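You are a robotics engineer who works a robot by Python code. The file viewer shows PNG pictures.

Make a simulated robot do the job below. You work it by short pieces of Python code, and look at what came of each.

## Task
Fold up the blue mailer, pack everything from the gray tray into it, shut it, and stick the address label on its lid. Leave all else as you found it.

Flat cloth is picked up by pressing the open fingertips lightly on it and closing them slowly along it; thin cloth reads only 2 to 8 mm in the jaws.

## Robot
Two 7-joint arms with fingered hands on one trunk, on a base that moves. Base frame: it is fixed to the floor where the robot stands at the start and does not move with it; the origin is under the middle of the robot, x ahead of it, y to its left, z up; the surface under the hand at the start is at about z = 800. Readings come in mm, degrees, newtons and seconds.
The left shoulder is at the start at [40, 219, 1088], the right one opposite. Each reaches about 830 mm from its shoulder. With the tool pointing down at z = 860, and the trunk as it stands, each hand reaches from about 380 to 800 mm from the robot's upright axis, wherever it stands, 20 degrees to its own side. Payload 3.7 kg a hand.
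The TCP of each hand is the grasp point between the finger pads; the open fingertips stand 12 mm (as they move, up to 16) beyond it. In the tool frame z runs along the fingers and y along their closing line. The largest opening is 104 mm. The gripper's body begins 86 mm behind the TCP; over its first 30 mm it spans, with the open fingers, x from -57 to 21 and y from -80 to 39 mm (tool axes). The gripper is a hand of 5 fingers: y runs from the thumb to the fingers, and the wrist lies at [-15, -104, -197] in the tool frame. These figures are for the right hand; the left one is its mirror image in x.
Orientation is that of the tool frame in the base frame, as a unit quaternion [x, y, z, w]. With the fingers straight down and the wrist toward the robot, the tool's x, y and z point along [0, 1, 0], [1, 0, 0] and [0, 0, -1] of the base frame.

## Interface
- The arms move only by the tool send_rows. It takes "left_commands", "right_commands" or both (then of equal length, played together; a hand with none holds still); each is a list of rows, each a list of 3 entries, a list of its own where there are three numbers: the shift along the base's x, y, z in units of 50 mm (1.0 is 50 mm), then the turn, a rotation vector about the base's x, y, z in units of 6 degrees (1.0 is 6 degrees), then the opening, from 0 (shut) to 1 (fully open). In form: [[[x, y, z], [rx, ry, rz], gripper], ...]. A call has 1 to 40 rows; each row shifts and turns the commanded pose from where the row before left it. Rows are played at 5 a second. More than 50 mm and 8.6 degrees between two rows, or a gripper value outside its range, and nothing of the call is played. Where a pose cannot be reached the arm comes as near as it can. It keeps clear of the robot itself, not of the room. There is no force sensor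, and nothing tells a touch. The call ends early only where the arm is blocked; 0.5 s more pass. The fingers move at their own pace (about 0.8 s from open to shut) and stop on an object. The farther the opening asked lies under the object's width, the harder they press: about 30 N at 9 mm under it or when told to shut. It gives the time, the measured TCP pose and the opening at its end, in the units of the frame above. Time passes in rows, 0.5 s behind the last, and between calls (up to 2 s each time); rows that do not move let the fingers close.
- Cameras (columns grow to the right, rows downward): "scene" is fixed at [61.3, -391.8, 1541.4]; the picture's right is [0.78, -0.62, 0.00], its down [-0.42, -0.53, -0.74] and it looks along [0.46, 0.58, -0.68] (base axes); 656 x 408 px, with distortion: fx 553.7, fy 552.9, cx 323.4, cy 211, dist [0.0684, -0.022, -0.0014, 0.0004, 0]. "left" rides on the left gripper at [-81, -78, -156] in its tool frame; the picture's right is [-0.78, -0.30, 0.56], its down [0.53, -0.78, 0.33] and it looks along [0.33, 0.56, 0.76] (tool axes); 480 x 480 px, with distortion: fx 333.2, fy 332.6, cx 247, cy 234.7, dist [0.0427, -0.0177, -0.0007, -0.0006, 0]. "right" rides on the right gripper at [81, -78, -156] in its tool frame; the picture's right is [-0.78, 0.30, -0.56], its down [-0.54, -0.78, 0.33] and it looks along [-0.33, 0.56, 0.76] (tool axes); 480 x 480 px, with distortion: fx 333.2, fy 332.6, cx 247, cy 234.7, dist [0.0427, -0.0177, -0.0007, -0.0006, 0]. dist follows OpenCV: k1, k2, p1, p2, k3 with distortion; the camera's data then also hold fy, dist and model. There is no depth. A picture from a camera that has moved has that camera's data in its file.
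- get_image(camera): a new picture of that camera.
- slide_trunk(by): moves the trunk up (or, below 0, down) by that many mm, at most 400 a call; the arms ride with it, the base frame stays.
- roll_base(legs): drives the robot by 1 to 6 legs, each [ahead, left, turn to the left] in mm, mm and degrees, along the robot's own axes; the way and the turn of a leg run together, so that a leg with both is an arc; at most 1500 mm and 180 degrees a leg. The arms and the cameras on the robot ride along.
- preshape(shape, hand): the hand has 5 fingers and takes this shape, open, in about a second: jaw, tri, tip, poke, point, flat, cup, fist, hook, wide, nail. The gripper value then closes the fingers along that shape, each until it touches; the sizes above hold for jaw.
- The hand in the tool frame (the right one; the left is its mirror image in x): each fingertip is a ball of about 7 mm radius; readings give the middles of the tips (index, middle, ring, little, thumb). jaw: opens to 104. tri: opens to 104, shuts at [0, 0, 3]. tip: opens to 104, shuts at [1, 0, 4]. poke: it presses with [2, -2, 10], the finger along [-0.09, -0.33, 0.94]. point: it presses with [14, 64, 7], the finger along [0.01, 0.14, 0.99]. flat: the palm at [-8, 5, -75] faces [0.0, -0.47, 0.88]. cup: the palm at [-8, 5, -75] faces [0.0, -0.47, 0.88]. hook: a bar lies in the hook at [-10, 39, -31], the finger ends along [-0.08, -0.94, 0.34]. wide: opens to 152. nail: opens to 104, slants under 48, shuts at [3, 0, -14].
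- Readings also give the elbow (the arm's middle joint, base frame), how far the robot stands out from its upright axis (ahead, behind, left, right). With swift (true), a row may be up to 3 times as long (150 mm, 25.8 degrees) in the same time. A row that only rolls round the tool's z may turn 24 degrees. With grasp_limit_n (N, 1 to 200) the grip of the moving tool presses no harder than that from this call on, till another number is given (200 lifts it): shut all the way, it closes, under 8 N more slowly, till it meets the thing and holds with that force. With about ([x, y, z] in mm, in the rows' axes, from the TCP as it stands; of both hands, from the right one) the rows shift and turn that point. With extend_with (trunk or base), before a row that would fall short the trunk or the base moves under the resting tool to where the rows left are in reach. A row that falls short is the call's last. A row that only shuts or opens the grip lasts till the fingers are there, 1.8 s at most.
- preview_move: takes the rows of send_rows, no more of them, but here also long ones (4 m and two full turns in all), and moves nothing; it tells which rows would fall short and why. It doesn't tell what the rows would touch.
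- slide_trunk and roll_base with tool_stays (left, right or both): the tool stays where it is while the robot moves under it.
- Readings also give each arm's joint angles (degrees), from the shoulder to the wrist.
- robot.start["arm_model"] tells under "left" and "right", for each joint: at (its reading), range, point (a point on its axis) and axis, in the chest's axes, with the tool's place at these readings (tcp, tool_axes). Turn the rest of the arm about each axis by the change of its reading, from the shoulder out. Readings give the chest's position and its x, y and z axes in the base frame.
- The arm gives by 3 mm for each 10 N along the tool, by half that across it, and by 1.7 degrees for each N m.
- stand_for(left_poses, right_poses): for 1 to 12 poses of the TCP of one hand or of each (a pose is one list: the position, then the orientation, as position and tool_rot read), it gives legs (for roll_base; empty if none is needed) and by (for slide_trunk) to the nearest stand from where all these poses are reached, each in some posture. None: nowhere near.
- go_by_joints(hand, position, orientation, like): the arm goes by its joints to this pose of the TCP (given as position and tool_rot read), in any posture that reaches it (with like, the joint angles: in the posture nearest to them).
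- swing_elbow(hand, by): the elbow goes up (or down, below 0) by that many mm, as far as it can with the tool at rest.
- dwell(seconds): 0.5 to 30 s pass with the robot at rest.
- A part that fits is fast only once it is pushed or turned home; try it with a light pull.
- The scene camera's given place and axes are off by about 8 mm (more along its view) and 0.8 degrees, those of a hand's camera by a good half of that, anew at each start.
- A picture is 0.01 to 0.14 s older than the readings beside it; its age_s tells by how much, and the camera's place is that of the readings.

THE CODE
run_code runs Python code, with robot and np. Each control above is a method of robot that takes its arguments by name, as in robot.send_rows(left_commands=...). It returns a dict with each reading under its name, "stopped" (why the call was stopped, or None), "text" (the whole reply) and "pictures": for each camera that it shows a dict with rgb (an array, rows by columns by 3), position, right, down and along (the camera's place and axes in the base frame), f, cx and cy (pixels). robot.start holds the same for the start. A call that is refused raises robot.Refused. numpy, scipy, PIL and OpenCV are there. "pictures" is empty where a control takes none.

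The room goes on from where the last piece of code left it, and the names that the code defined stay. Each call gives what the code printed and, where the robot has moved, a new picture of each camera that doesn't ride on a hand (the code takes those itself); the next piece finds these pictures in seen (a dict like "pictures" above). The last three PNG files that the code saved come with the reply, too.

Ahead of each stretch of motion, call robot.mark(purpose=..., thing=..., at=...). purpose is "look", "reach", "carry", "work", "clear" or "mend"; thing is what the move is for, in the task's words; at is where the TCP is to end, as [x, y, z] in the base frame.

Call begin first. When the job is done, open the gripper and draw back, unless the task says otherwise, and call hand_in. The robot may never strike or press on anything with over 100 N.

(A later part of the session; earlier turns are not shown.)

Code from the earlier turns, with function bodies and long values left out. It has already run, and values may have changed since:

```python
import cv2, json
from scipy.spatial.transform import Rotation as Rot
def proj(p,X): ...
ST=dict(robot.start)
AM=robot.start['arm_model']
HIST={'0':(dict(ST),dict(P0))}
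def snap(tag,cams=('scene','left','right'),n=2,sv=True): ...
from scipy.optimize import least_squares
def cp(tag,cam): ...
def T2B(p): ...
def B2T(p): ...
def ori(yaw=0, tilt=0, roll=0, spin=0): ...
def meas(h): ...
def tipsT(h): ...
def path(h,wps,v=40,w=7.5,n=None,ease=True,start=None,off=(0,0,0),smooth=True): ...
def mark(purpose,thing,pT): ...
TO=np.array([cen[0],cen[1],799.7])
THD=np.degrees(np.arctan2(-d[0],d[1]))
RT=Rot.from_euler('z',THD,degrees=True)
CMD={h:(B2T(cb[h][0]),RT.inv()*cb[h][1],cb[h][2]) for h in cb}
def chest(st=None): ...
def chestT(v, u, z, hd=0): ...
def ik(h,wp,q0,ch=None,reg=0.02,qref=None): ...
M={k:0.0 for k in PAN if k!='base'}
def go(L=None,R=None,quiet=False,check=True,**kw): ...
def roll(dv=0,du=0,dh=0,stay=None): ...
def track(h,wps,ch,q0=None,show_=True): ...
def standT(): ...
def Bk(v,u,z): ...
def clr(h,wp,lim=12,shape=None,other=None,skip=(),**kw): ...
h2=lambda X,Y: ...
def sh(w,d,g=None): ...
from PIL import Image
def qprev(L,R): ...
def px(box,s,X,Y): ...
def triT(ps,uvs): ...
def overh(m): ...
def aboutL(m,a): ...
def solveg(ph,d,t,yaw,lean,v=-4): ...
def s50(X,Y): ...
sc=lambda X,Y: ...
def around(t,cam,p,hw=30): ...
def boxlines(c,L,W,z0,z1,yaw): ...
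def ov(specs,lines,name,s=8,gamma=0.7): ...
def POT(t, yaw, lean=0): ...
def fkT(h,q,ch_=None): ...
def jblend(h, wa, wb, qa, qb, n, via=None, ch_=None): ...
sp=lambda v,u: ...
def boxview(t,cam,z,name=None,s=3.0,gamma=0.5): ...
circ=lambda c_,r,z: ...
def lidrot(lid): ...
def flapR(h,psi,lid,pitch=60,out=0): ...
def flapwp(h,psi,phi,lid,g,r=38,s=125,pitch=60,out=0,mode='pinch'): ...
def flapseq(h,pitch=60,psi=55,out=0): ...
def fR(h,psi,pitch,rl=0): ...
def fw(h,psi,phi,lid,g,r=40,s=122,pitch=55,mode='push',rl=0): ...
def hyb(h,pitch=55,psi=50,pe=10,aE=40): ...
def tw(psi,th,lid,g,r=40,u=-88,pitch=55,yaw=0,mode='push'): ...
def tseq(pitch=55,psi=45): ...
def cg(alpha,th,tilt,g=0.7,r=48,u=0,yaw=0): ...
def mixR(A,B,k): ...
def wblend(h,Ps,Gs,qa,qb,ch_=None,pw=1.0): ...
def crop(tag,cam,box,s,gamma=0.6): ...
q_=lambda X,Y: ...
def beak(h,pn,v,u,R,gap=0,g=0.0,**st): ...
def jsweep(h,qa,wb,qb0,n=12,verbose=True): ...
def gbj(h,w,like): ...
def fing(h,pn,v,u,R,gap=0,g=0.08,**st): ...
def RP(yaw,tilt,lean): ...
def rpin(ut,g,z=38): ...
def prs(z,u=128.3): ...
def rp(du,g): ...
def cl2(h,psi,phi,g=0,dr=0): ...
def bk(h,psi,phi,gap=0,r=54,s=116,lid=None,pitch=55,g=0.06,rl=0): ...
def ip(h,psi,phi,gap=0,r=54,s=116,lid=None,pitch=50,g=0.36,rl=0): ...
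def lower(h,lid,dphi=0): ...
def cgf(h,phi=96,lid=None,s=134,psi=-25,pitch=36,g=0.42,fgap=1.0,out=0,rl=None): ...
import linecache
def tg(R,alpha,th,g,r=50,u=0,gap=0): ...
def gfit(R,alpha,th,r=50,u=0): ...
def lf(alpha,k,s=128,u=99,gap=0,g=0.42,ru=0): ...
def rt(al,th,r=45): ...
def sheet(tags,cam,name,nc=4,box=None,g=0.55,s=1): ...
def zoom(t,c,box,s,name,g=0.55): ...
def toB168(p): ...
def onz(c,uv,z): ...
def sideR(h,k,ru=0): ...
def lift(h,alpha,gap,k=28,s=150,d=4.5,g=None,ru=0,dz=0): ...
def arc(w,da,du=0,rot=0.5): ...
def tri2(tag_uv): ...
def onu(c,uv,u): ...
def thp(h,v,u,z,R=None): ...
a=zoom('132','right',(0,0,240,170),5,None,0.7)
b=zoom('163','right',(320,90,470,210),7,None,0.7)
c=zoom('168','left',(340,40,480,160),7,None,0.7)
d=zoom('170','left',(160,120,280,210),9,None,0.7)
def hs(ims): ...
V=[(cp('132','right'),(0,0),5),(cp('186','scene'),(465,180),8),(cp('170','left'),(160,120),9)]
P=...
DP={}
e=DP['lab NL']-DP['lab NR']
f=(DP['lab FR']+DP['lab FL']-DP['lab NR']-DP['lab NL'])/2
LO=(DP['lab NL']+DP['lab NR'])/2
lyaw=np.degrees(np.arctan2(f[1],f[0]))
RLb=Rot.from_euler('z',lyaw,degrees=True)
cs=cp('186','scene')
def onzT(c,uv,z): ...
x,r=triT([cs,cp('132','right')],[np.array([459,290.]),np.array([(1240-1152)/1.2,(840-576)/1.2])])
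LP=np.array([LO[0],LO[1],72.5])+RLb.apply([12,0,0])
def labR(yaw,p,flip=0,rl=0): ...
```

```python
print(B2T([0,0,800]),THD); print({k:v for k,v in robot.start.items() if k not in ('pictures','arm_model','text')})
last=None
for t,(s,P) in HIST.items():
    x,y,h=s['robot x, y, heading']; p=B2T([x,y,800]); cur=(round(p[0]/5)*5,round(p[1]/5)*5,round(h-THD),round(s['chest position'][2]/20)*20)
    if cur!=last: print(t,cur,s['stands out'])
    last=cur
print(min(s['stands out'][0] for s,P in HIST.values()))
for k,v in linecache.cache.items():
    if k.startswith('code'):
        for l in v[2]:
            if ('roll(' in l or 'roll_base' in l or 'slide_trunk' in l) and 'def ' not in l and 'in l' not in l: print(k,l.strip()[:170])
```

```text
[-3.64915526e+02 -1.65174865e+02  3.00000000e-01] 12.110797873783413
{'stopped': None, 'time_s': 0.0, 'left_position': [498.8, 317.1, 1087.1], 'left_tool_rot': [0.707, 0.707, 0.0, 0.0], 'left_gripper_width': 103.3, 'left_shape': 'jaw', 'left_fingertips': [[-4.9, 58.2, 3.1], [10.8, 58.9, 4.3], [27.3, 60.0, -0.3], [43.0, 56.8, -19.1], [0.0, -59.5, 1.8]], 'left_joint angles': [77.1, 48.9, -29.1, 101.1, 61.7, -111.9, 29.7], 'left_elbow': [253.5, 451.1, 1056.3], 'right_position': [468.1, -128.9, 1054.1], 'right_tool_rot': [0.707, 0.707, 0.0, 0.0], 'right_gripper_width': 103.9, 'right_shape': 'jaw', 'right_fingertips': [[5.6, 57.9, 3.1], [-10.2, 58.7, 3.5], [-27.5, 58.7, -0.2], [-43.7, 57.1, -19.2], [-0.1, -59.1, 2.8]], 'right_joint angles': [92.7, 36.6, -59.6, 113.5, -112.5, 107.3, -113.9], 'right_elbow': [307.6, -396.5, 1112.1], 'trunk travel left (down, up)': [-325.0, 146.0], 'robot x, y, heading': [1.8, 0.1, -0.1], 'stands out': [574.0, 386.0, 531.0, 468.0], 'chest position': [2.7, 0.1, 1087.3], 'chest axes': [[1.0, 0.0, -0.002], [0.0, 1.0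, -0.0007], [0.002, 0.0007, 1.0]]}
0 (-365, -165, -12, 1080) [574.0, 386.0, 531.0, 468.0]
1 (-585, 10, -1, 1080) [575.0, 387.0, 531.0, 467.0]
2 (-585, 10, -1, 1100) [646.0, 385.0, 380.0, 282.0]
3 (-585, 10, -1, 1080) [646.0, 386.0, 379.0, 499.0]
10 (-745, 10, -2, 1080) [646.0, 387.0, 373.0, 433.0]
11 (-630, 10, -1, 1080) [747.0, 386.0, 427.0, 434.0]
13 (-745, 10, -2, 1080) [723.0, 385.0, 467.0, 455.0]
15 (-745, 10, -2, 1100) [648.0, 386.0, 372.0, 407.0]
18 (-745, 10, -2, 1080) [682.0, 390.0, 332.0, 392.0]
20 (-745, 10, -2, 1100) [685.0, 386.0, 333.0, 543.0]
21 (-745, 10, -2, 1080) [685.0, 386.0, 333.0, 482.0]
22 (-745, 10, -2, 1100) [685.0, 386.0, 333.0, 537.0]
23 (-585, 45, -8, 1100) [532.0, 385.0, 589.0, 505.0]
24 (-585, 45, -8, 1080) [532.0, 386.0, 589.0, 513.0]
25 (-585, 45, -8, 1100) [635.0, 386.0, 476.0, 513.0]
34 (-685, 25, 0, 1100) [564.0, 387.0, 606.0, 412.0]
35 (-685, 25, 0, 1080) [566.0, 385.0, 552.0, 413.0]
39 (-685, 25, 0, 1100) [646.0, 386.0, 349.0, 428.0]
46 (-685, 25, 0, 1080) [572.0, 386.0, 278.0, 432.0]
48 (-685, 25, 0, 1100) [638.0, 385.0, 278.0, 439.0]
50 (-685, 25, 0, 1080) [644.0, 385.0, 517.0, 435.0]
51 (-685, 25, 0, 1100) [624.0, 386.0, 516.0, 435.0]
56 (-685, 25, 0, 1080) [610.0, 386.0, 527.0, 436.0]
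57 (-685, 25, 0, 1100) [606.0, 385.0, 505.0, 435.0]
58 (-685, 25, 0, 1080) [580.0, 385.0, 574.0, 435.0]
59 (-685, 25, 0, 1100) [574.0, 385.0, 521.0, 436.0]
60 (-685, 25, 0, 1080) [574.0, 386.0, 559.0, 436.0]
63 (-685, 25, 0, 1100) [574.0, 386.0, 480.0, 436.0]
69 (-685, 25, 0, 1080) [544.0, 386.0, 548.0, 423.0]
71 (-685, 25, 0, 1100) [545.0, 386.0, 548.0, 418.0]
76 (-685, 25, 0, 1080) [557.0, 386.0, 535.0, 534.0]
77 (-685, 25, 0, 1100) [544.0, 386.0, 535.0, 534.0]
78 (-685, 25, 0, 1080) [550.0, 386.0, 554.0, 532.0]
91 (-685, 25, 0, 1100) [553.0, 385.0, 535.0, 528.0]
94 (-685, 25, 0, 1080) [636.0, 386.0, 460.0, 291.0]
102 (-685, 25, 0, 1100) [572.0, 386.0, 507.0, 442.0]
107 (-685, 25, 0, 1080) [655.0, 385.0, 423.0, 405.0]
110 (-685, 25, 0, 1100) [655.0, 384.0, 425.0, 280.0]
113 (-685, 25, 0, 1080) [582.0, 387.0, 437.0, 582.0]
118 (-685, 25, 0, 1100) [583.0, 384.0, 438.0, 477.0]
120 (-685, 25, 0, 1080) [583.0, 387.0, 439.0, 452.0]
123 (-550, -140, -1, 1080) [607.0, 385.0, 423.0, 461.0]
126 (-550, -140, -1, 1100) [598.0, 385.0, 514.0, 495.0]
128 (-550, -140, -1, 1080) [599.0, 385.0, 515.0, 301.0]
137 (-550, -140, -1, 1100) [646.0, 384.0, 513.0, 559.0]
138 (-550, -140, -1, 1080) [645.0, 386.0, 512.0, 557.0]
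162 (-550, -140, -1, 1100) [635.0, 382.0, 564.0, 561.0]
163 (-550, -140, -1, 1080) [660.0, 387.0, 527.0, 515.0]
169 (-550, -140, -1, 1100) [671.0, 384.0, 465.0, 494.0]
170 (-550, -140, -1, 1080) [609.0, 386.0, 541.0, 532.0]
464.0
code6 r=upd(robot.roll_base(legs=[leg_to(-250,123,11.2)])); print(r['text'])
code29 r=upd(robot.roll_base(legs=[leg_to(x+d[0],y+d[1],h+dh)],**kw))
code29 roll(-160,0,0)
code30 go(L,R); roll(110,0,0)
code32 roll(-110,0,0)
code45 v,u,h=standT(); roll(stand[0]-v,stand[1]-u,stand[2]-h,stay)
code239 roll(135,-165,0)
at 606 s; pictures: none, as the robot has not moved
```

```python
s=''.join(linecache.cache['code60'][2]); i=s.index("S+=[('wr0'"); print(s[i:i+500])
def family(h,wp,ch,seeds,n=60):
    rng=np.random.default_rng(0); lim=np.array(AM[h]['range']); out=[]
    for k in range(n):
        q0=lim[:,0]+(lim[:,1]-lim[:,0])*rng.uniform(0.15,0.85,7)
        q,e,el,wr=ik(h,wp,q0,ch,0.01)
        if e<1: out.append((round(el[2]),round(el[1]),np.round(q).astype(int).tolist(),round(np.min(np.minimum(q-lim[:,0],lim[:,1]-q)))))
    out.sort(); return out
chA=chestT(-440,-141,1087,0)
for p,flip in [(28,0),(0,180)]:
    print('pick',p,flip); o=[a for a in family('right',(LP,labR(lyaw,p,flip),0),chA,None) if a[3]>12]
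    for a in o[::max(1,len(o)//10)]: print('  ',a)
chB=chestT(-680,-20,1087,0)
for p,flip in [(15,0),(18,180)]:
    print('place',p,flip); o=[a for a in family('right',(Bk(-44,-18,106),labR(M['yaw'],p,flip),0),chB,None) if a[3]>12]
    for a in o[::max(1,len(o)//10)]: print('  ',a)
```

```text
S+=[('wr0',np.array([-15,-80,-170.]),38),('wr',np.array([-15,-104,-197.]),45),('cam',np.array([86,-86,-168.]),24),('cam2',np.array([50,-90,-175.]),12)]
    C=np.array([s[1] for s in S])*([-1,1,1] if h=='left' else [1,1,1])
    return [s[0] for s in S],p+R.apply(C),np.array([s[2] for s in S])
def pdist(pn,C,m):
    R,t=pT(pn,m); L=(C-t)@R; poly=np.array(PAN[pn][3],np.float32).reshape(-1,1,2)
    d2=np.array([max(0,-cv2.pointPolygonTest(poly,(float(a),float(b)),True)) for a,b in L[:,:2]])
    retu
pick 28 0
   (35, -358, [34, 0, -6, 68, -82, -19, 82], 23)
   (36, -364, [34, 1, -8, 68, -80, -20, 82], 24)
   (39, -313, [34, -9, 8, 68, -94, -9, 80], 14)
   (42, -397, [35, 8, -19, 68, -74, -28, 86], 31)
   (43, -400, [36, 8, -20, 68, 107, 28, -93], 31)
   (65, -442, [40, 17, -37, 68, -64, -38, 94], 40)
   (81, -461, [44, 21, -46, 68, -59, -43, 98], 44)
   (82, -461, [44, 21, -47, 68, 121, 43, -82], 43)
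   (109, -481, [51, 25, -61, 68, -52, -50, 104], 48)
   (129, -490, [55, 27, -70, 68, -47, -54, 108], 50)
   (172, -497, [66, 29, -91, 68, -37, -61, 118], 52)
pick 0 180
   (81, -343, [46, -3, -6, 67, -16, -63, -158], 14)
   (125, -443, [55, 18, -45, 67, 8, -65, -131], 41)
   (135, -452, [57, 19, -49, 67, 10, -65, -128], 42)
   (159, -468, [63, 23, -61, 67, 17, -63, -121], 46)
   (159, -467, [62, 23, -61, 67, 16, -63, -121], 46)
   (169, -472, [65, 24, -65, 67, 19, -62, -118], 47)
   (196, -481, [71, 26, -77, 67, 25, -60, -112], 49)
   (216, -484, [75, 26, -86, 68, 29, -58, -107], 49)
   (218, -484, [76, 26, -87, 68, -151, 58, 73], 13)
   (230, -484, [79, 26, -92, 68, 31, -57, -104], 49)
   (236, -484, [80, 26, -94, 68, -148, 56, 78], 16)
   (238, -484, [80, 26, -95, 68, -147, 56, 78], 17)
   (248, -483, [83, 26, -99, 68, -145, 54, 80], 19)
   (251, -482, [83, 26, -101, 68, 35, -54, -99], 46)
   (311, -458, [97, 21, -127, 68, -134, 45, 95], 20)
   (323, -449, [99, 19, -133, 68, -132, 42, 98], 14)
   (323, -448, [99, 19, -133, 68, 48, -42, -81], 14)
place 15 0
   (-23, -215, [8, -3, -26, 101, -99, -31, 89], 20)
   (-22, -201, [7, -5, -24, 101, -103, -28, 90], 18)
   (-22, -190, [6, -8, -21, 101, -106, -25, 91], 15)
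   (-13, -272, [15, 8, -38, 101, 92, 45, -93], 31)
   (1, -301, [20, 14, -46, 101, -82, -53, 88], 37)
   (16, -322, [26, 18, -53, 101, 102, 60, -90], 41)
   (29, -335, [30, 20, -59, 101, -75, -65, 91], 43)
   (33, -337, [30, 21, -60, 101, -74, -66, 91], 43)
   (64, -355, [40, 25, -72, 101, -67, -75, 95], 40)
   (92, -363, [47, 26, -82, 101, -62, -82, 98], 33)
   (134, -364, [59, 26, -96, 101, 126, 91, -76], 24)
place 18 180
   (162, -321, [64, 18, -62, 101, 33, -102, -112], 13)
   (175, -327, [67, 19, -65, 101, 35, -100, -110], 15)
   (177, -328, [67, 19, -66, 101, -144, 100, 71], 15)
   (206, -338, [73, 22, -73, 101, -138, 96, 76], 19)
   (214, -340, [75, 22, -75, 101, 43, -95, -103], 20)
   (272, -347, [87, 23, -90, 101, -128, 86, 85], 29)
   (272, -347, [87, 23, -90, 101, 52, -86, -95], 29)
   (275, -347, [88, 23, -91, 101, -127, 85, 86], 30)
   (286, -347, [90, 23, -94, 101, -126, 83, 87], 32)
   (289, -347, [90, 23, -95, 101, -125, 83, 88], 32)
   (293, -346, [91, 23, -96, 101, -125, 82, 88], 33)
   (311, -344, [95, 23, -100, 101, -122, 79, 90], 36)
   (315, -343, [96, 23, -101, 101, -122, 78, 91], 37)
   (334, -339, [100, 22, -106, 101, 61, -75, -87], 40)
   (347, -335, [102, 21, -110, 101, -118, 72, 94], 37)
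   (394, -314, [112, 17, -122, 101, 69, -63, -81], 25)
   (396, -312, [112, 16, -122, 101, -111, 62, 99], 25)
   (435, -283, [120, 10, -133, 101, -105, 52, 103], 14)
at 606 s; pictures: none, as the robot has not moved
```

```python
M['lid']=180-M['back']+0.5; M['tuck']=90; M['flL']=M['flR']=89
RG=labR(lyaw,28); LP=np.array([LO[0],LO[1],75.0])+RLb.apply([13,0,0])
pre=LP+RLb.apply([-50,0,50]); pre1=pre-[105,0,0]
c=CMD['right']; Rc=c[1]
W=[sh(c,[0,-3,25]),(np.array([-70,-215,165.]),mixR(Rc,RG,0.25),0.45),(np.array([30,-310,180.]),mixR(Rc,RG,0.65),0.35),(pre1,RG,0.28)]
Rr=path('right',W,v=38,w=7.5)
cl_=CMD['left']
L=path('left',[sh(cl_,[0,3,25]),sh(cl_,[10,50,85]),sh(cl_,[25,110,110])],v=30)
for w in Rr: print(np.round(w[0]),clr('right',w,25,other=L[-1]))
print(len(Rr),len(L),qprev(L,Rr))
track('right',Rr[::2]+[Rr[-1]],chest());
```

```text
[-113. -154.  114.] lid:th6 18, tuck:th6 22
[-110. -163.  135.] 
[ -93. -186.  153.] 
[ -72. -213.  164.] 
[ -52. -236.  170.] 
[ -30. -260.  175.] 
[  -6. -283.  178.] 
[  19. -303.  180.] 
[  46. -319.  178.] 
[  75. -333.  169.] 
[ 106. -344.  152.] 
[ 133. -352.  135.] 
[ 149. -356.  125.] tR:cam 25
13 8 ok
r [ 73  44 -74 124  56 -53  50] err 0.0 margin 20 elbow [-279. -569.  222.] wrist [-195. -292.  270.]
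r [ 67  46 -62 128  47 -63  52] err 0.0 margin 16 elbow [-292. -577.  204.] wrist [-213. -309.  296.]
r [ 59  48 -53 129  34 -65  53] err 0.0 margin 15 elbow [-313. -586.  180.] wrist [-214. -333.  290.]
r [ 50  47 -46 126  18 -64  53] err 0.0 margin 18 elbow [-328. -583.  150.] wrist [-200. -347.  269.]
r [ 43  40 -41 119  -2 -61  54] err 0.0 margin 25 elbow [-331. -556.  112.] wrist [-168. -346.  236.]
r [ 38  30 -39 103 -27 -52  63] err 0.0 margin 41 elbow [-327. -511.   75.] wrist [-116. -332.  176.]
r [ 42  26 -46  87 -46 -51  82] err 0.0 margin 49 elbow [-306. -489.   79.] wrist [ -72. -319.  125.]
r [ 44  28 -50  87 -45 -53  85] err 0.0 margin 51 elbow [-302. -497.   89.] wrist [ -72. -319.  125.]
at 606 s; pictures: scene
```

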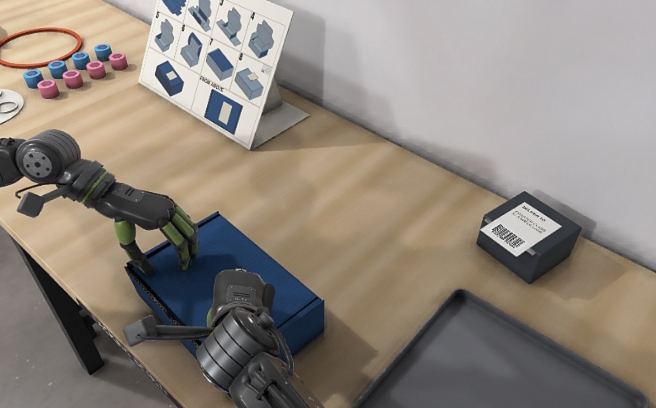

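```python
mark('reach','address label',LP)
go(L,Rr)
print('elbow',np.round(B2T(ST['right_elbow'])),np.round(B2T(ST['left_elbow'])))
snap('187',sv=False,n=3)
zoom('187','scene',(110,195,340,408),4,'a.png',0.5); zoom('187','right',(0,0,480,480),2,'b.png',0.7); zoom('187','left',(0,0,480,480),2,'c.png',0.6)
```

```text
t 609.8 stopped None base [-184.6, -15.0, 11.6] chest z 1089.1
left T [-75.7 102.7 202.2] dev [ 0.6  0.7 -2.2] rot [0.1 0.1 0. ] w 44.4 q [70, 67, -50, 98, 117, -69, -22]
    idx [-62.9  76.3 207.1] mid [-50.1  85.9 203.2] thumb [-93.5 124.9 191.4] tool [-5.4, 29.0, 3.8] [0.4, -30.2, 3.4]
right T [ 146.8 -355.1  123.9] dev [-1.7  0.8 -1.1] rot [-0.3  0.   0.2] w 30.4 q [64, 36, -82, 88, -34, -67, 103]
    idx [ 161.5 -351.5  140.4] mid [ 157.4 -367.9  141.4] thumb [ 139.1 -353.1  102.4] tool [6.7, 20.9, 4.2] [0.3, -22.8, 3.0]
elbow [-270. -534.  172.] [-373.  363.  252.]
at 610 s; pictures: scene, a.png, b.png, c.png
```

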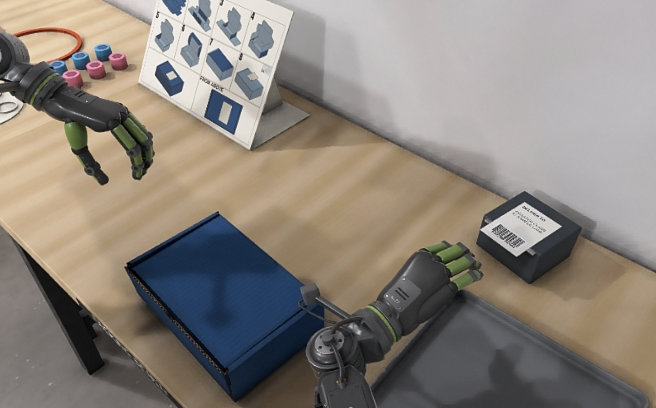

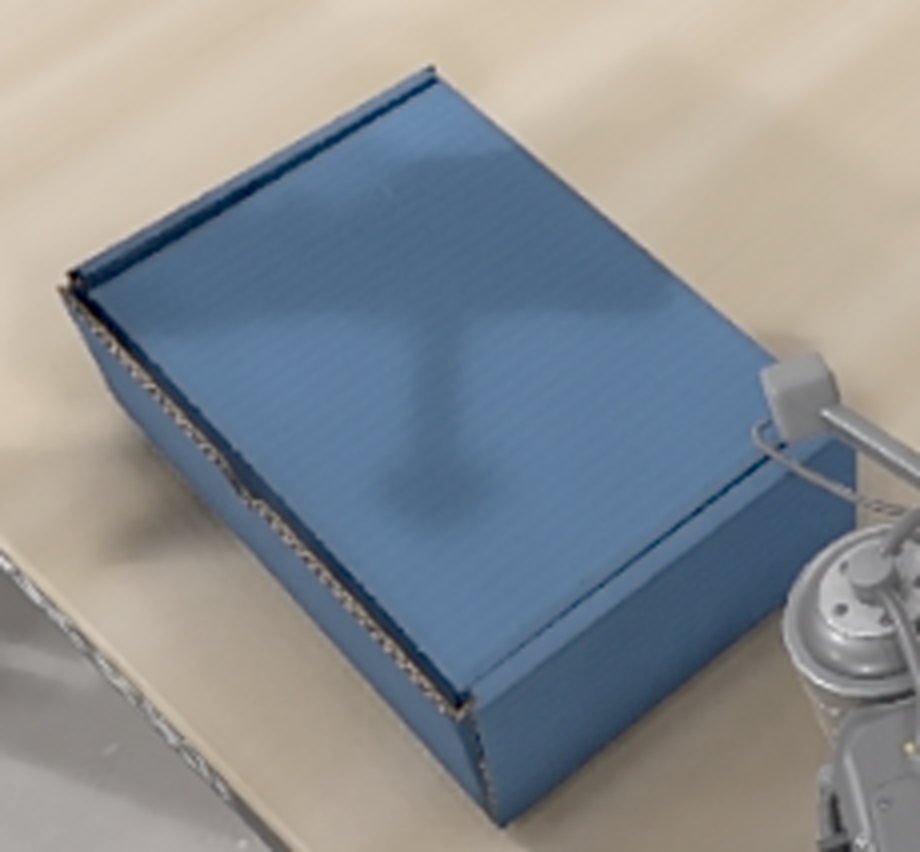

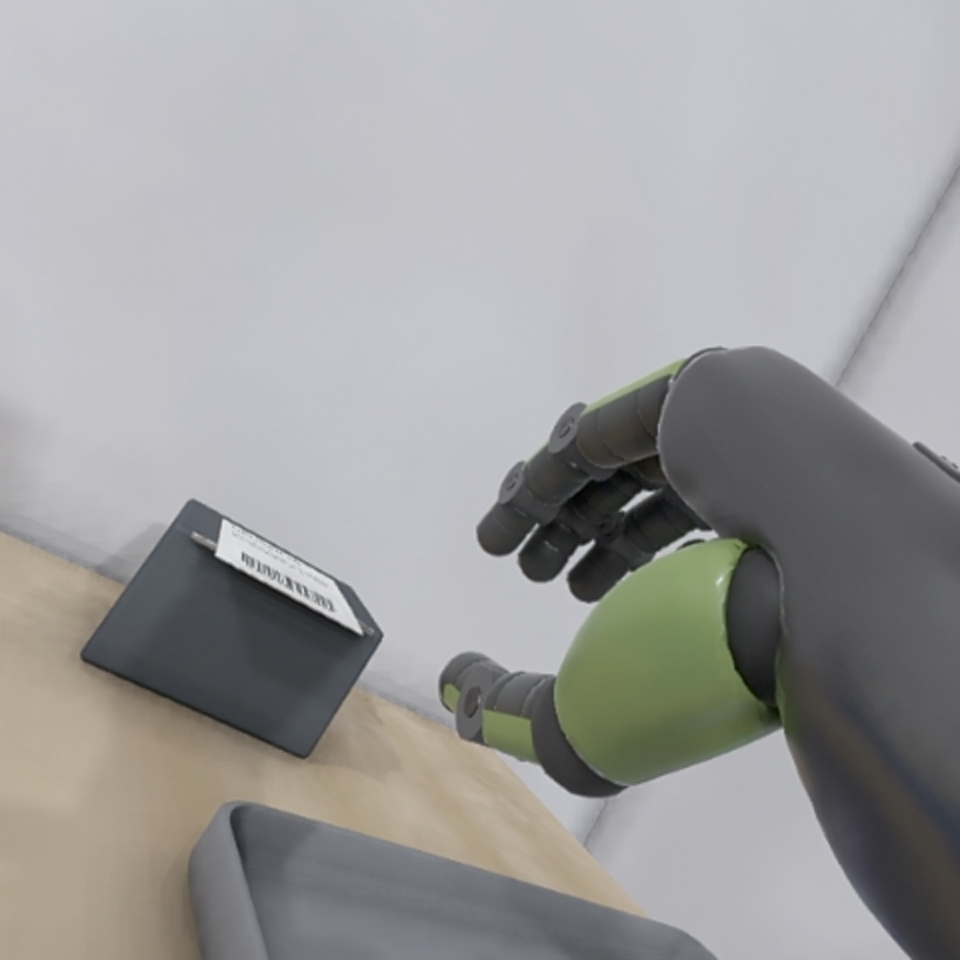

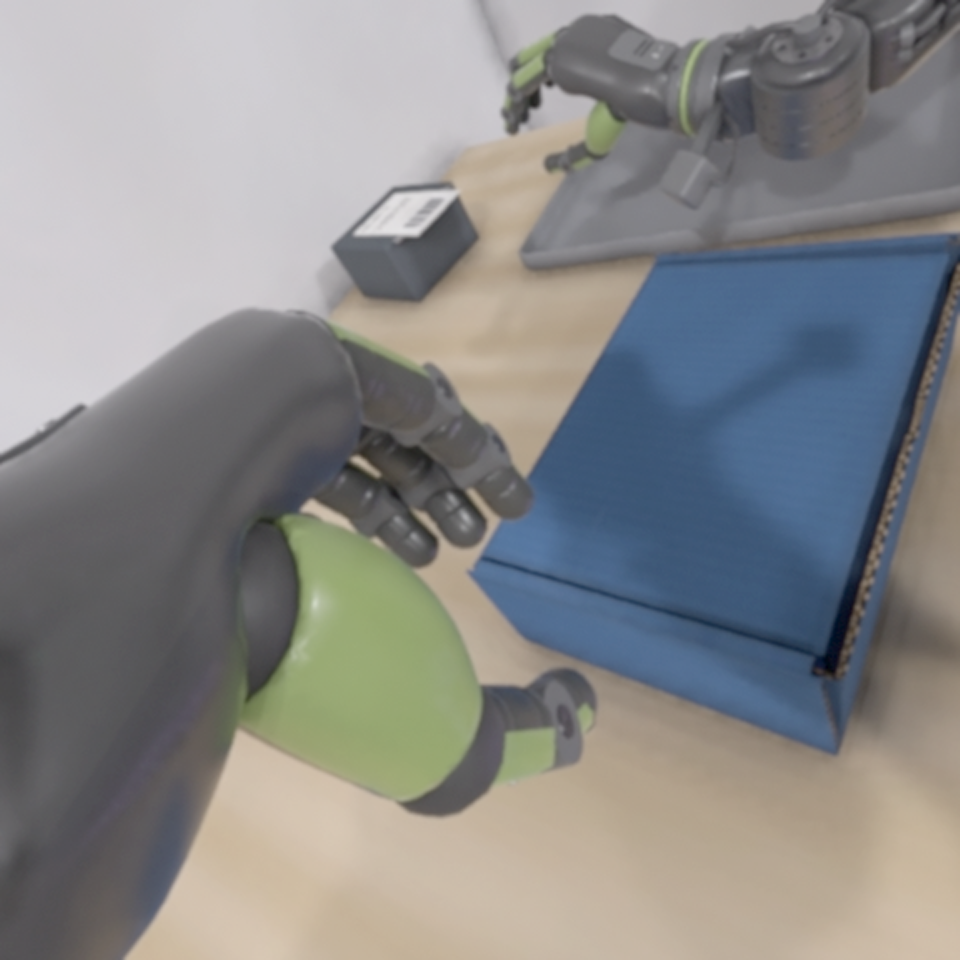

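```python
x,r=triT([cp('187','right'),cp('187','left'),cp('186','scene')],[h2(232,803),h2(523,256),np.array([459,290.])]); print('tray corner top',np.round(x,1),r)
def axes(h,q,ch_=None):
    cpz,cR=ch_ or chest(); A=AM[h]; R=np.eye(3); out=[]
    for i in range(7):
        ax=R@np.array(A['axis'][i]); out.append(RT.inv().apply(cR@ax)); R=Rot.from_rotvec(np.radians(q[i]-A['at'][i])*ax).as_matrix()@R
    return out
q=np.array(ST['right_joint angles']); ax=axes('right',q); wr=meas('right')[0]+meas('right')[1].apply([-15,-104,-197]); print('wrist',np.round(wr),'q6 axis',np.round(ax[5],2),'q7',np.round(ax[6],2))
def cyl(c,a,r,h0,h1):
    e1=np.cross(a,[1,0,0]); e1/=np.linalg.norm(e1); e2=np.cross(a,e1)
    return [np.array([c+a*h+r*(np.cos(t)*e1+np.sin(t)*e2) for t in np.linspace(0,2*np.pi,25)]) for h in (h0,h1)]
def draw(tag,cam,polys,box,s,name,g=0.6):
    im=zoom(tag,cam,box,s,None,g).copy(); p=cp(tag,cam)
    for P_ in polys:
        uv=(proj(p,T2B(np.array(P_)))-box[:2]+0.5)*s-0.5; cv2.polylines(im,[np.round(uv).astype(np.int32)],False,(255,255,0),1)
    Image.fromarray(im).save(name)
draw('187','left',cyl(wr,ax[5],38,-45,45),(320,0,480,130),6,'a.png'); draw('187','scene',cyl(wr,ax[5],38,-45,45),(280,290,420,408),6,'b.png')
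LC=[DP[k] for k in ('lab NL','lab NR','lab FR','lab FL','lab NL')]
draw('187','right',[LC,[DP['bar L'],DP['bar R']]],(30,230,210,390),5,'c.png')
```

```text
tray corner top [ 208.5 -351.4   18.6] [ 0.   0.6 -0.4 -0.7 -0.  -1.1]
wrist [ -73. -319.  124.] q6 axis [-0.1   0.26  0.96] q7 [ 0.96 -0.22  0.16]
at 610 s; pictures: a.png, b.png, c.png
```

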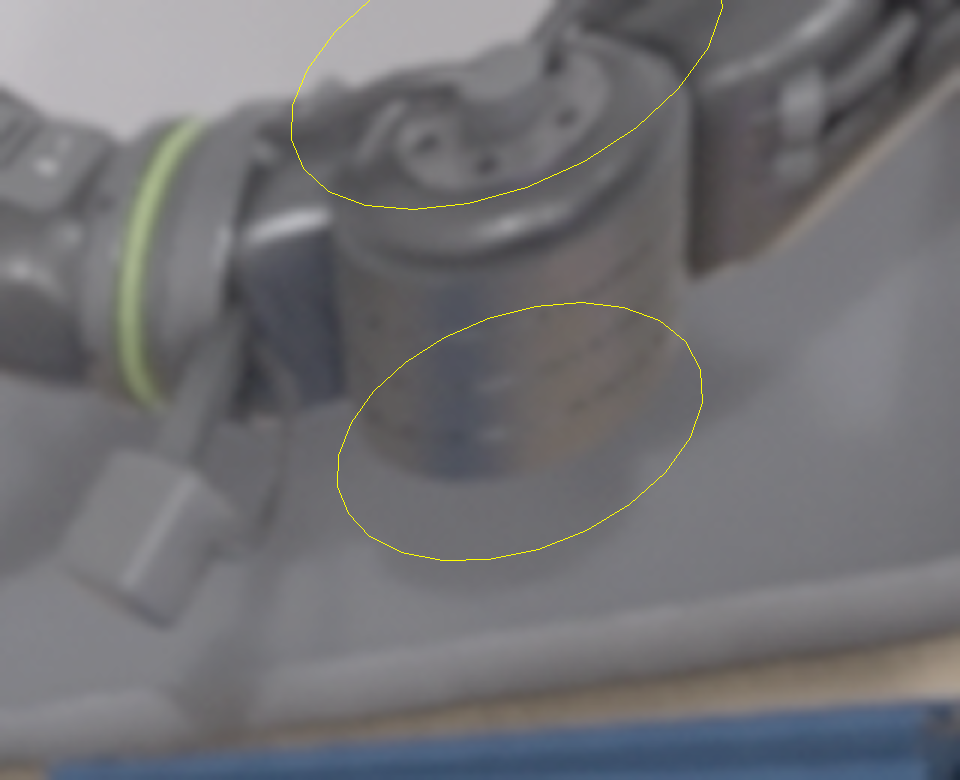

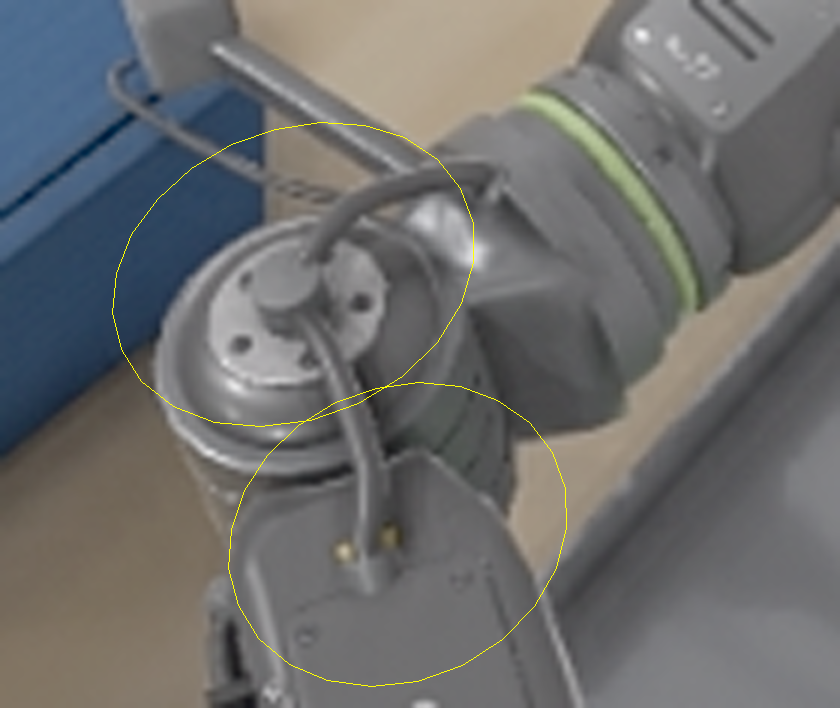

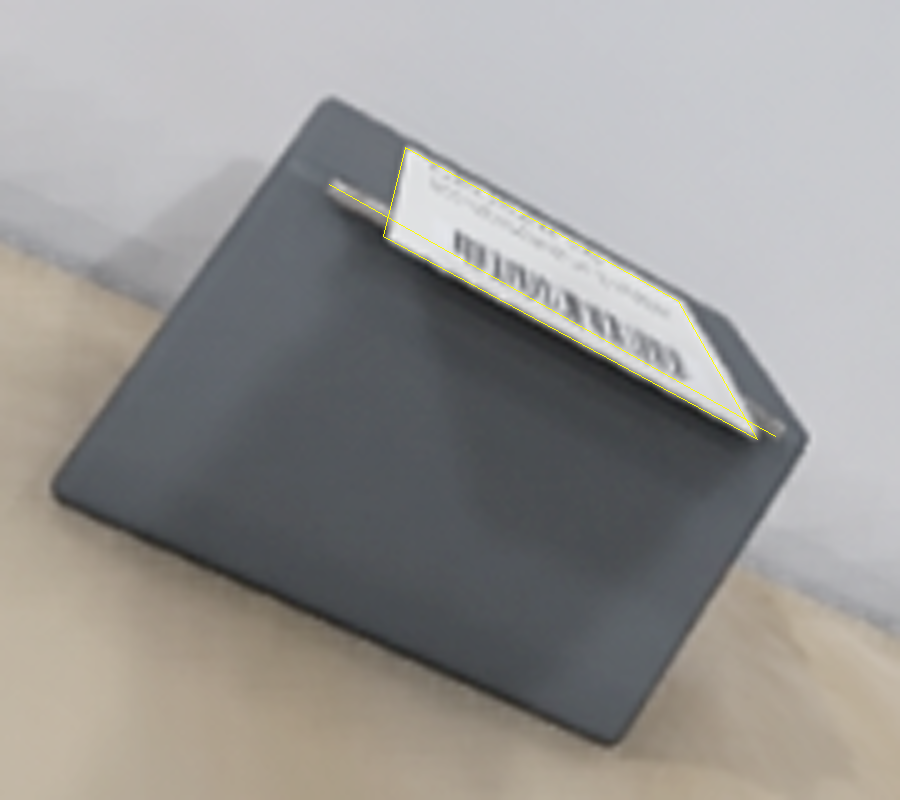

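```python
mark('reach','address label',LP)
roll(105,0,0)
print('elbow',np.round(B2T(ST['right_elbow'])))
snap('188',sv=False,n=3)
draw('188','right',[LC,[DP['bar L'],DP['bar R']]],(0,180,400,480),2.6,'c.png')
```

```text
t 611.6 stopped None base [-80.0, 4.6, 11.8] chest z 1088.2
left T [ 29.1 103.1 203.7] dev [-0.1  2.2 -0.7] rot [-0.   0.1  0.1] w 44.4 q [70, 67, -50, 97, 117, -70, -22]
    idx [ 42.   76.8 208.6] mid [ 54.7  86.4 204.7] thumb [ 11.2 125.2 192.9] tool [-5.4, 29.0, 3.8] [0.4, -30.2, 3.4]
right T [ 252.7 -353.   123.4] dev [-3.   3.2 -1.6] rot [-0.4  0.2 -0.2] w 30.4 q [64, 36, -82, 88, -34, -67, 102]
    idx [ 267.5 -349.5  139.8] mid [ 263.3 -365.9  140.9] thumb [ 244.9 -351.   101.9] tool [6.7, 20.9, 4.2] [0.3, -22.8, 3.0]
robot in T [-442.2 -143.9    0. ]
elbow [-160. -533.  175.]
at 612 s; pictures: scene, c.png
```

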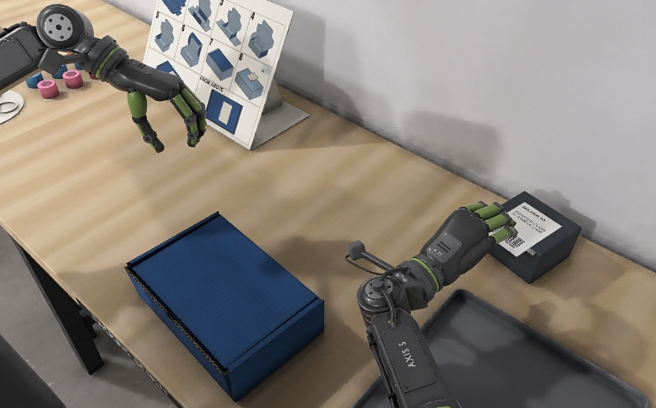

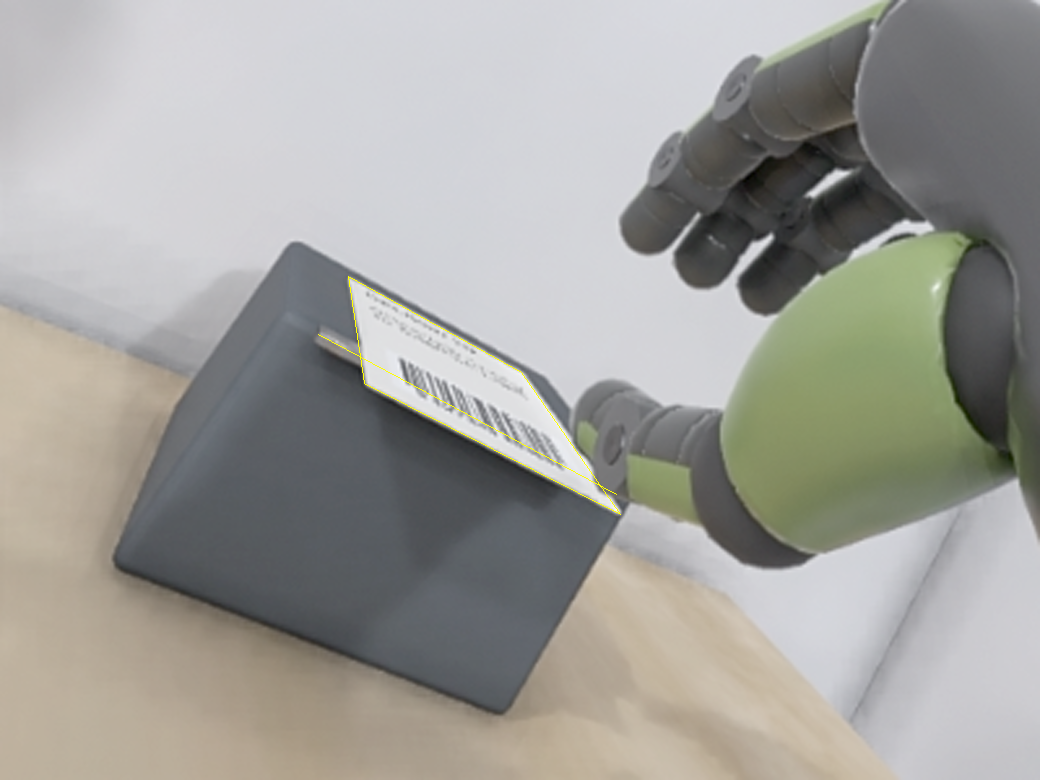

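```python
oc=np.array([2,-2,1.3])
W=[(LP+oc+RLb.apply([-34,0,10]),RG,0.28),(LP+oc+RLb.apply([-16,0,1]),RG,0.28),(LP+oc,RG,0.28)]
Rr=path('right',W,v=14)
print(len(Rr))
go(None,Rr)
print('elbow',np.round(B2T(ST['right_elbow'])),'wrist',np.round(meas('right')[0]+meas('right')[1].apply([-15,-104,-197])))
def toL(p): return np.round(RLb.inv().apply(np.array(p)-[LO[0],LO[1],0]),1)
print(toL(meas('right')[0]),[toL(t).tolist() for t in tipsT('right')])
snap('189',sv=False,n=3)
draw('189','right',[LC,[DP['bar L'],DP['bar R']]],(60,160,380,440),3.3,'c.png'); zoom('189','scene',(400,170,600,330),5,'a.png',0.6)
```

```text
8
t 613.8 stopped None base [-80.1, 4.6, 11.8] chest z 1089.5
left T [ 29.5 103.2 203.3] dev [ 0.2  2.3 -1.1] rot [-0.   0.1  0.1] w 44.4 q [70, 67, -50, 97, 117, -69, -22]
    idx [ 42.4  76.8 208.2] mid [ 55.1  86.5 204.3] thumb [ 11.6 125.2 192.5] tool [-5.4, 29.0, 3.8] [0.4, -30.2, 3.4]
right T [ 302.8 -365.7   76.6] dev [-1.4  3.8  0.3] rot [-0.4  0.2  0. ] w 30.4 q [63, 29, -83, 68, -41, -58, 114]
    idx [ 317.5 -362.2   93. ] mid [ 313.3 -378.6   94.1] thumb [ 294.9 -363.7   55.1] tool [6.7, 20.9, 4.2] [0.3, -22.8, 3.0]
elbow [-148. -500.  158.] wrist [  83. -329.   78.]
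[13.1  1.9 76.6] [[26.7, 8.7, 93.0], [26.4, -8.1, 94.1], [23.7, -25.6, 95.8], [13.8, -40.0, 103.6], [5.0, 2.0, 55.1]]
at 614 s; pictures: scene, c.png, a.png
```

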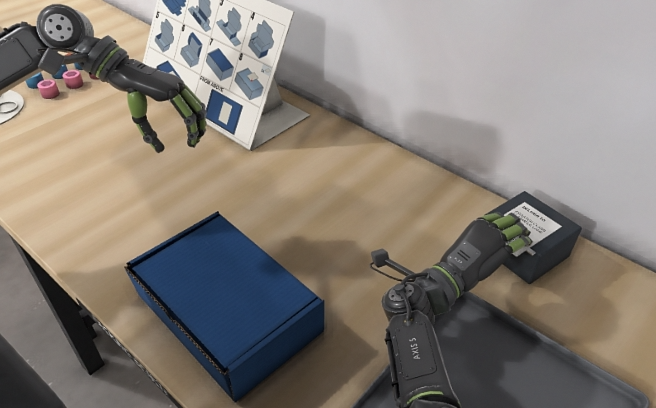

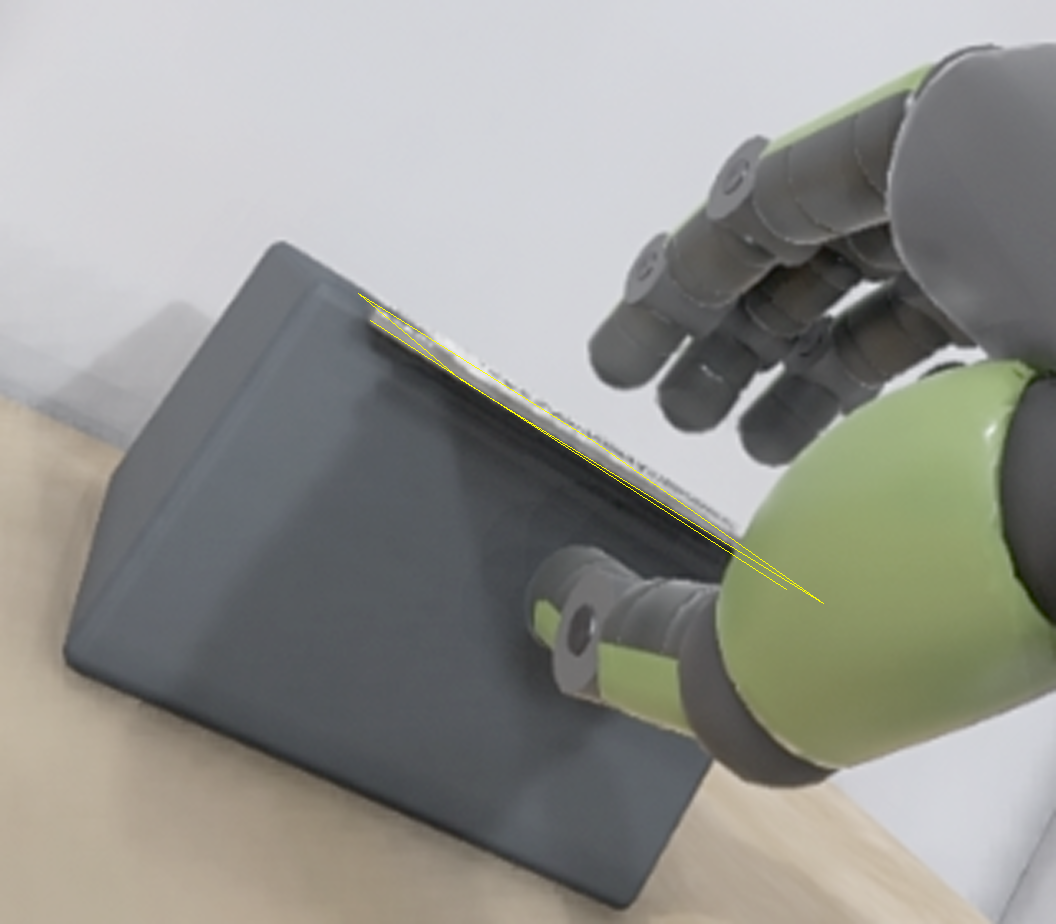

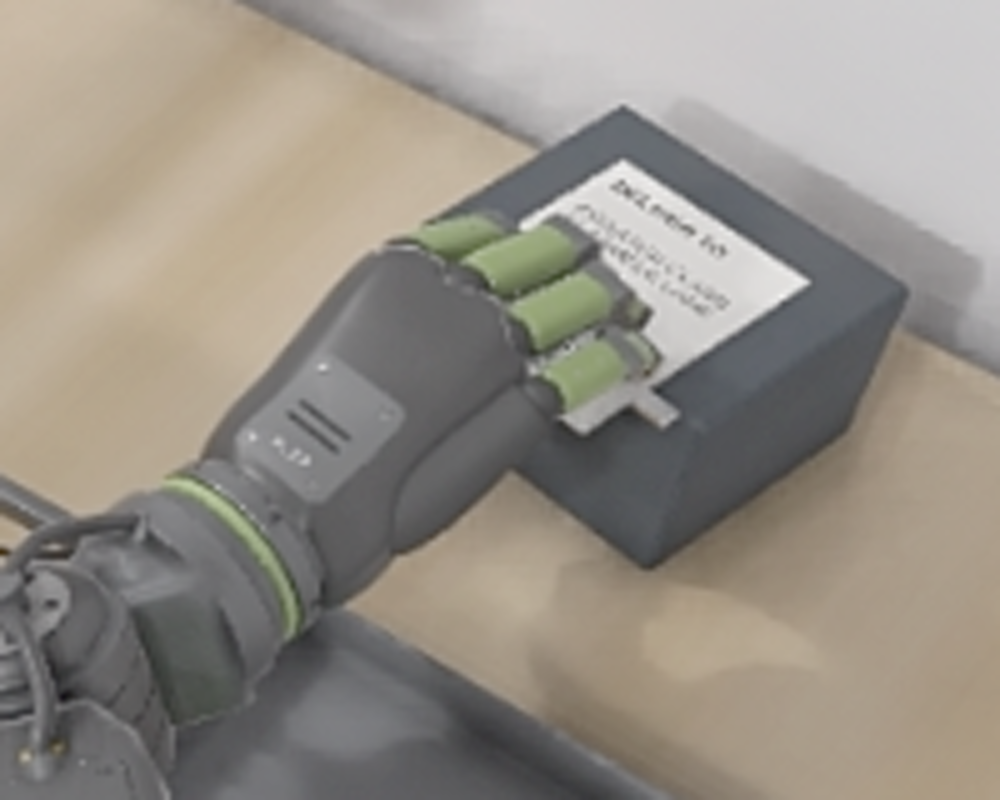

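```python
c=CMD['right']
Rr=[sh(c,[0,0,-1],0.14),sh(c,[0,0,-1.2],0.0),sh(c,[0,0,-1.2],0.0),sh(c,[0,0,-1.2],0.0)]
go(None,Rr,grasp_limit_n=14)
print(toL(meas('right')[0]),[toL(t).tolist() for t in tipsT('right')])
snap('190',sv=False,n=3)
draw('190','right',[LC,[DP['bar L'],DP['bar R']]],(60,160,380,440),3.3,'c.png'); draw('190','scene',[LC],(440,170,600,310),6,'a.png',0.6)
```

```text
t 616.0 stopped None base [-80.1, 4.6, 11.8] chest z 1088.7
left T [ 29.3 103.4 203.4] dev [ 0.1  2.5 -1. ] rot [-0.   0.1  0.1] w 44.4 q [70, 67, -50, 97, 117, -69, -22]
    idx [ 42.2  77.1 208.3] mid [ 54.9  86.7 204.4] thumb [ 11.4 125.4 192.6] tool [-5.4, 29.0, 3.8] [0.4, -30.2, 3.4]
right T [ 301.1 -366.9   75.5] dev [-3.1  2.7  0.4] rot [-0.5  0.   0. ] w 3.1 q [63, 29, -83, 68, -41, -58, 114]
    idx [ 310.1 -363.    81.5] mid [ 305.6 -379.    83.1] thumb [ 300.1 -366.2   71.1] tool [5.8, 9.0, 4.1] [0.5, -4.4, 1.0]
[11.8  0.4 75.5] [[19.6, 6.2, 81.5], [18.9, -10.4, 83.1], [15.9, -26.8, 83.0], [4.2, -41.2, 88.0], [10.6, 0.8, 71.1]]
at 616 s; pictures: scene, c.png, a.png
```

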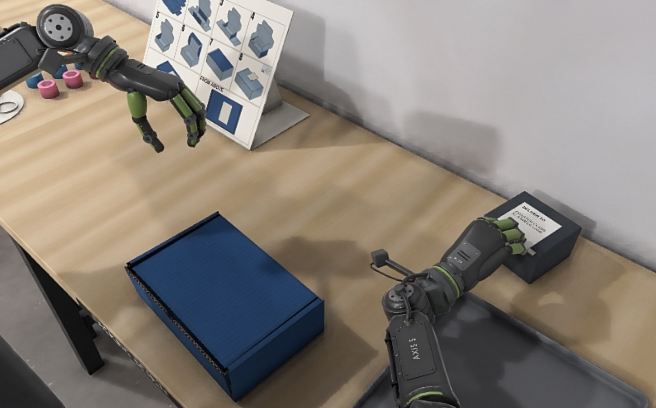

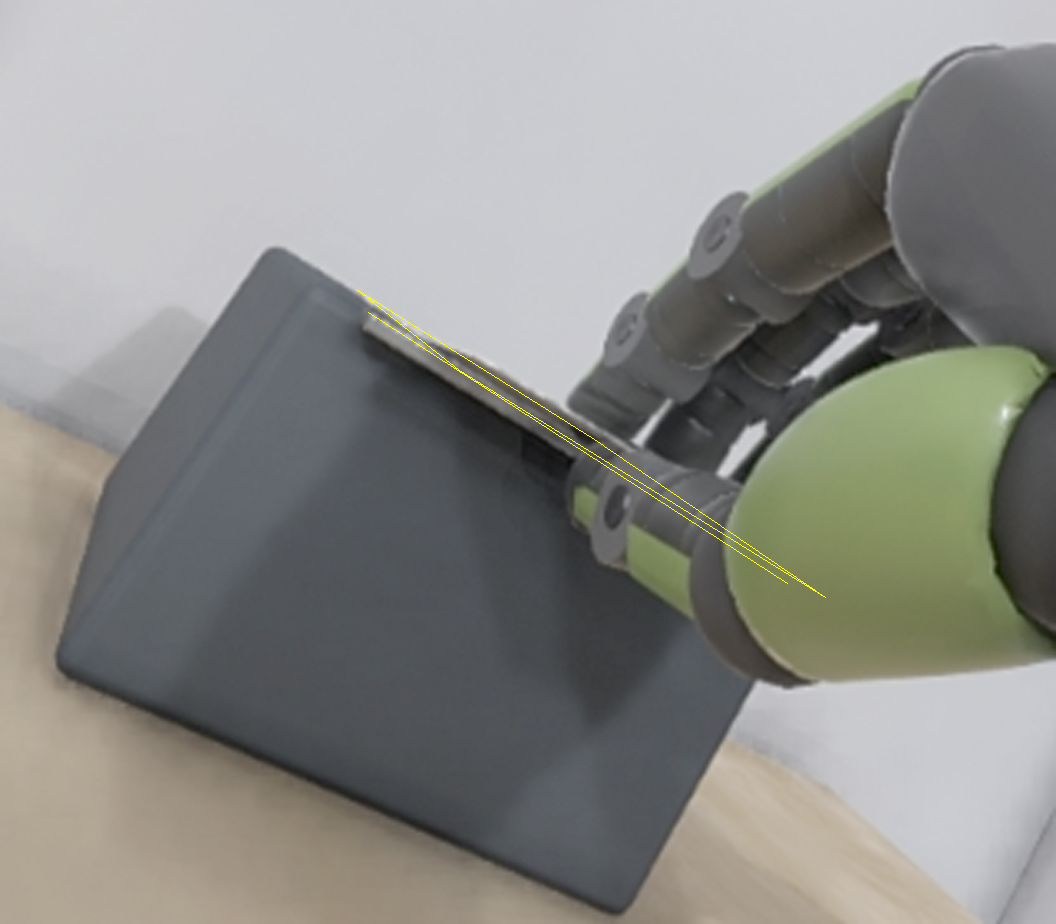

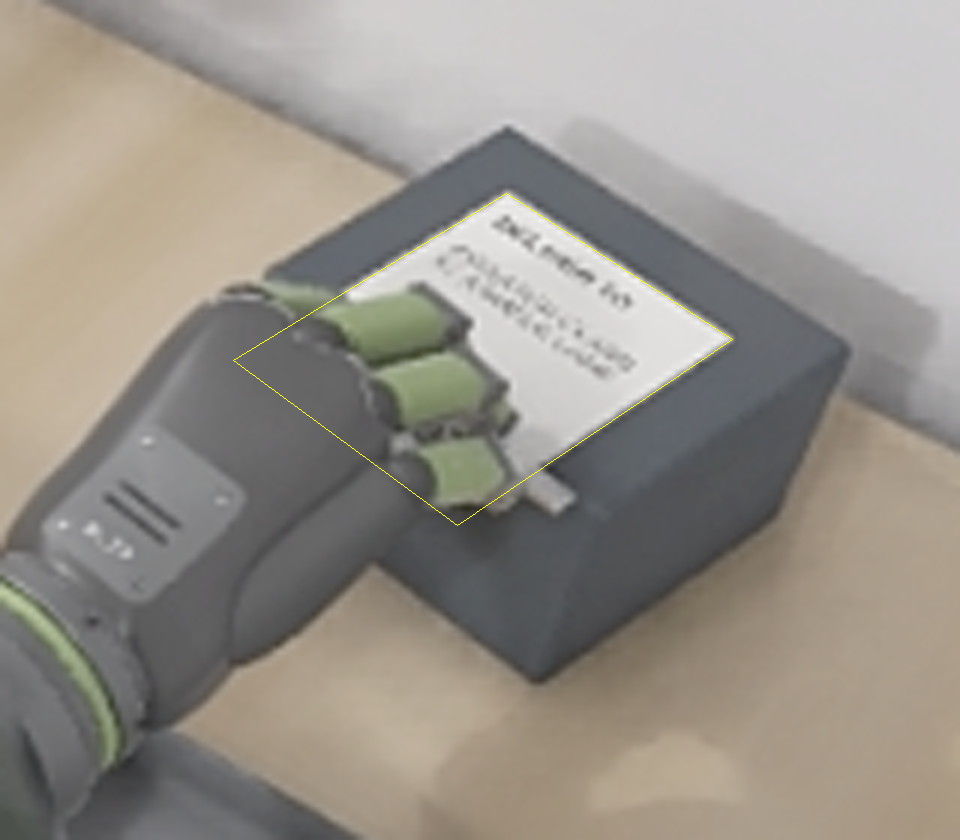

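```python
c=CMD['right']
W=[(c[0]+RLb.apply([0,0,8]),labR(lyaw,25),0),(c[0]+RLb.apply([0,0,25]),labR(lyaw,20),0)]
Rr=path('right',W,n=6)
mark('carry','address label',Bk(-46,-18,100))
go(None,Rr)
print(toL(meas('right')[0]),[toL(t).tolist() for t in tipsT('right')])
snap('191',sv=False,n=3)
draw('191','right',[LC],(60,160,380,440),3.3,'c.png'); draw('191','scene',[LC],(440,160,600,300),6,'a.png',0.6); zoom('191','left',(0,0,480,480),2,'b.png',0.7)
```

```text
t 617.7 stopped None base [-80.1, 4.6, 11.8] chest z 1088.2
left T [ 29.5 103.3 203.3] dev [ 0.3  2.4 -1.1] rot [-0.   0.1  0.1] w 44.4 q [70, 67, -50, 97, 117, -69, -22]
    idx [ 42.4  76.9 208.2] mid [ 55.1  86.6 204.3] thumb [ 11.6 125.3 192.5] tool [-5.4, 29.0, 3.8] [0.4, -30.2, 3.4]
right T [ 303.1 -366.8   99.9] dev [-1.   2.7 -0.2] rot [-0.3  0.2 -0.2] w 1.3 q [62, 28, -84, 66, -50, -62, 119]
    idx [ 310.5 -361.7  105.7] mid [ 306.2 -378.1  108. ] thumb [ 303.3 -367.7   97. ] tool [6.7, 7.5, 3.6] [-0.8, -2.6, 1.3]
[13.8  0.9 99.9] [[19.7, 7.6, 105.7], [19.3, -9.3, 108.0], [14.2, -26.2, 104.2], [3.8, -40.4, 109.6], [14.1, 0.1, 97.0]]
at 618 s; pictures: scene, c.png, a.png, b.png
```

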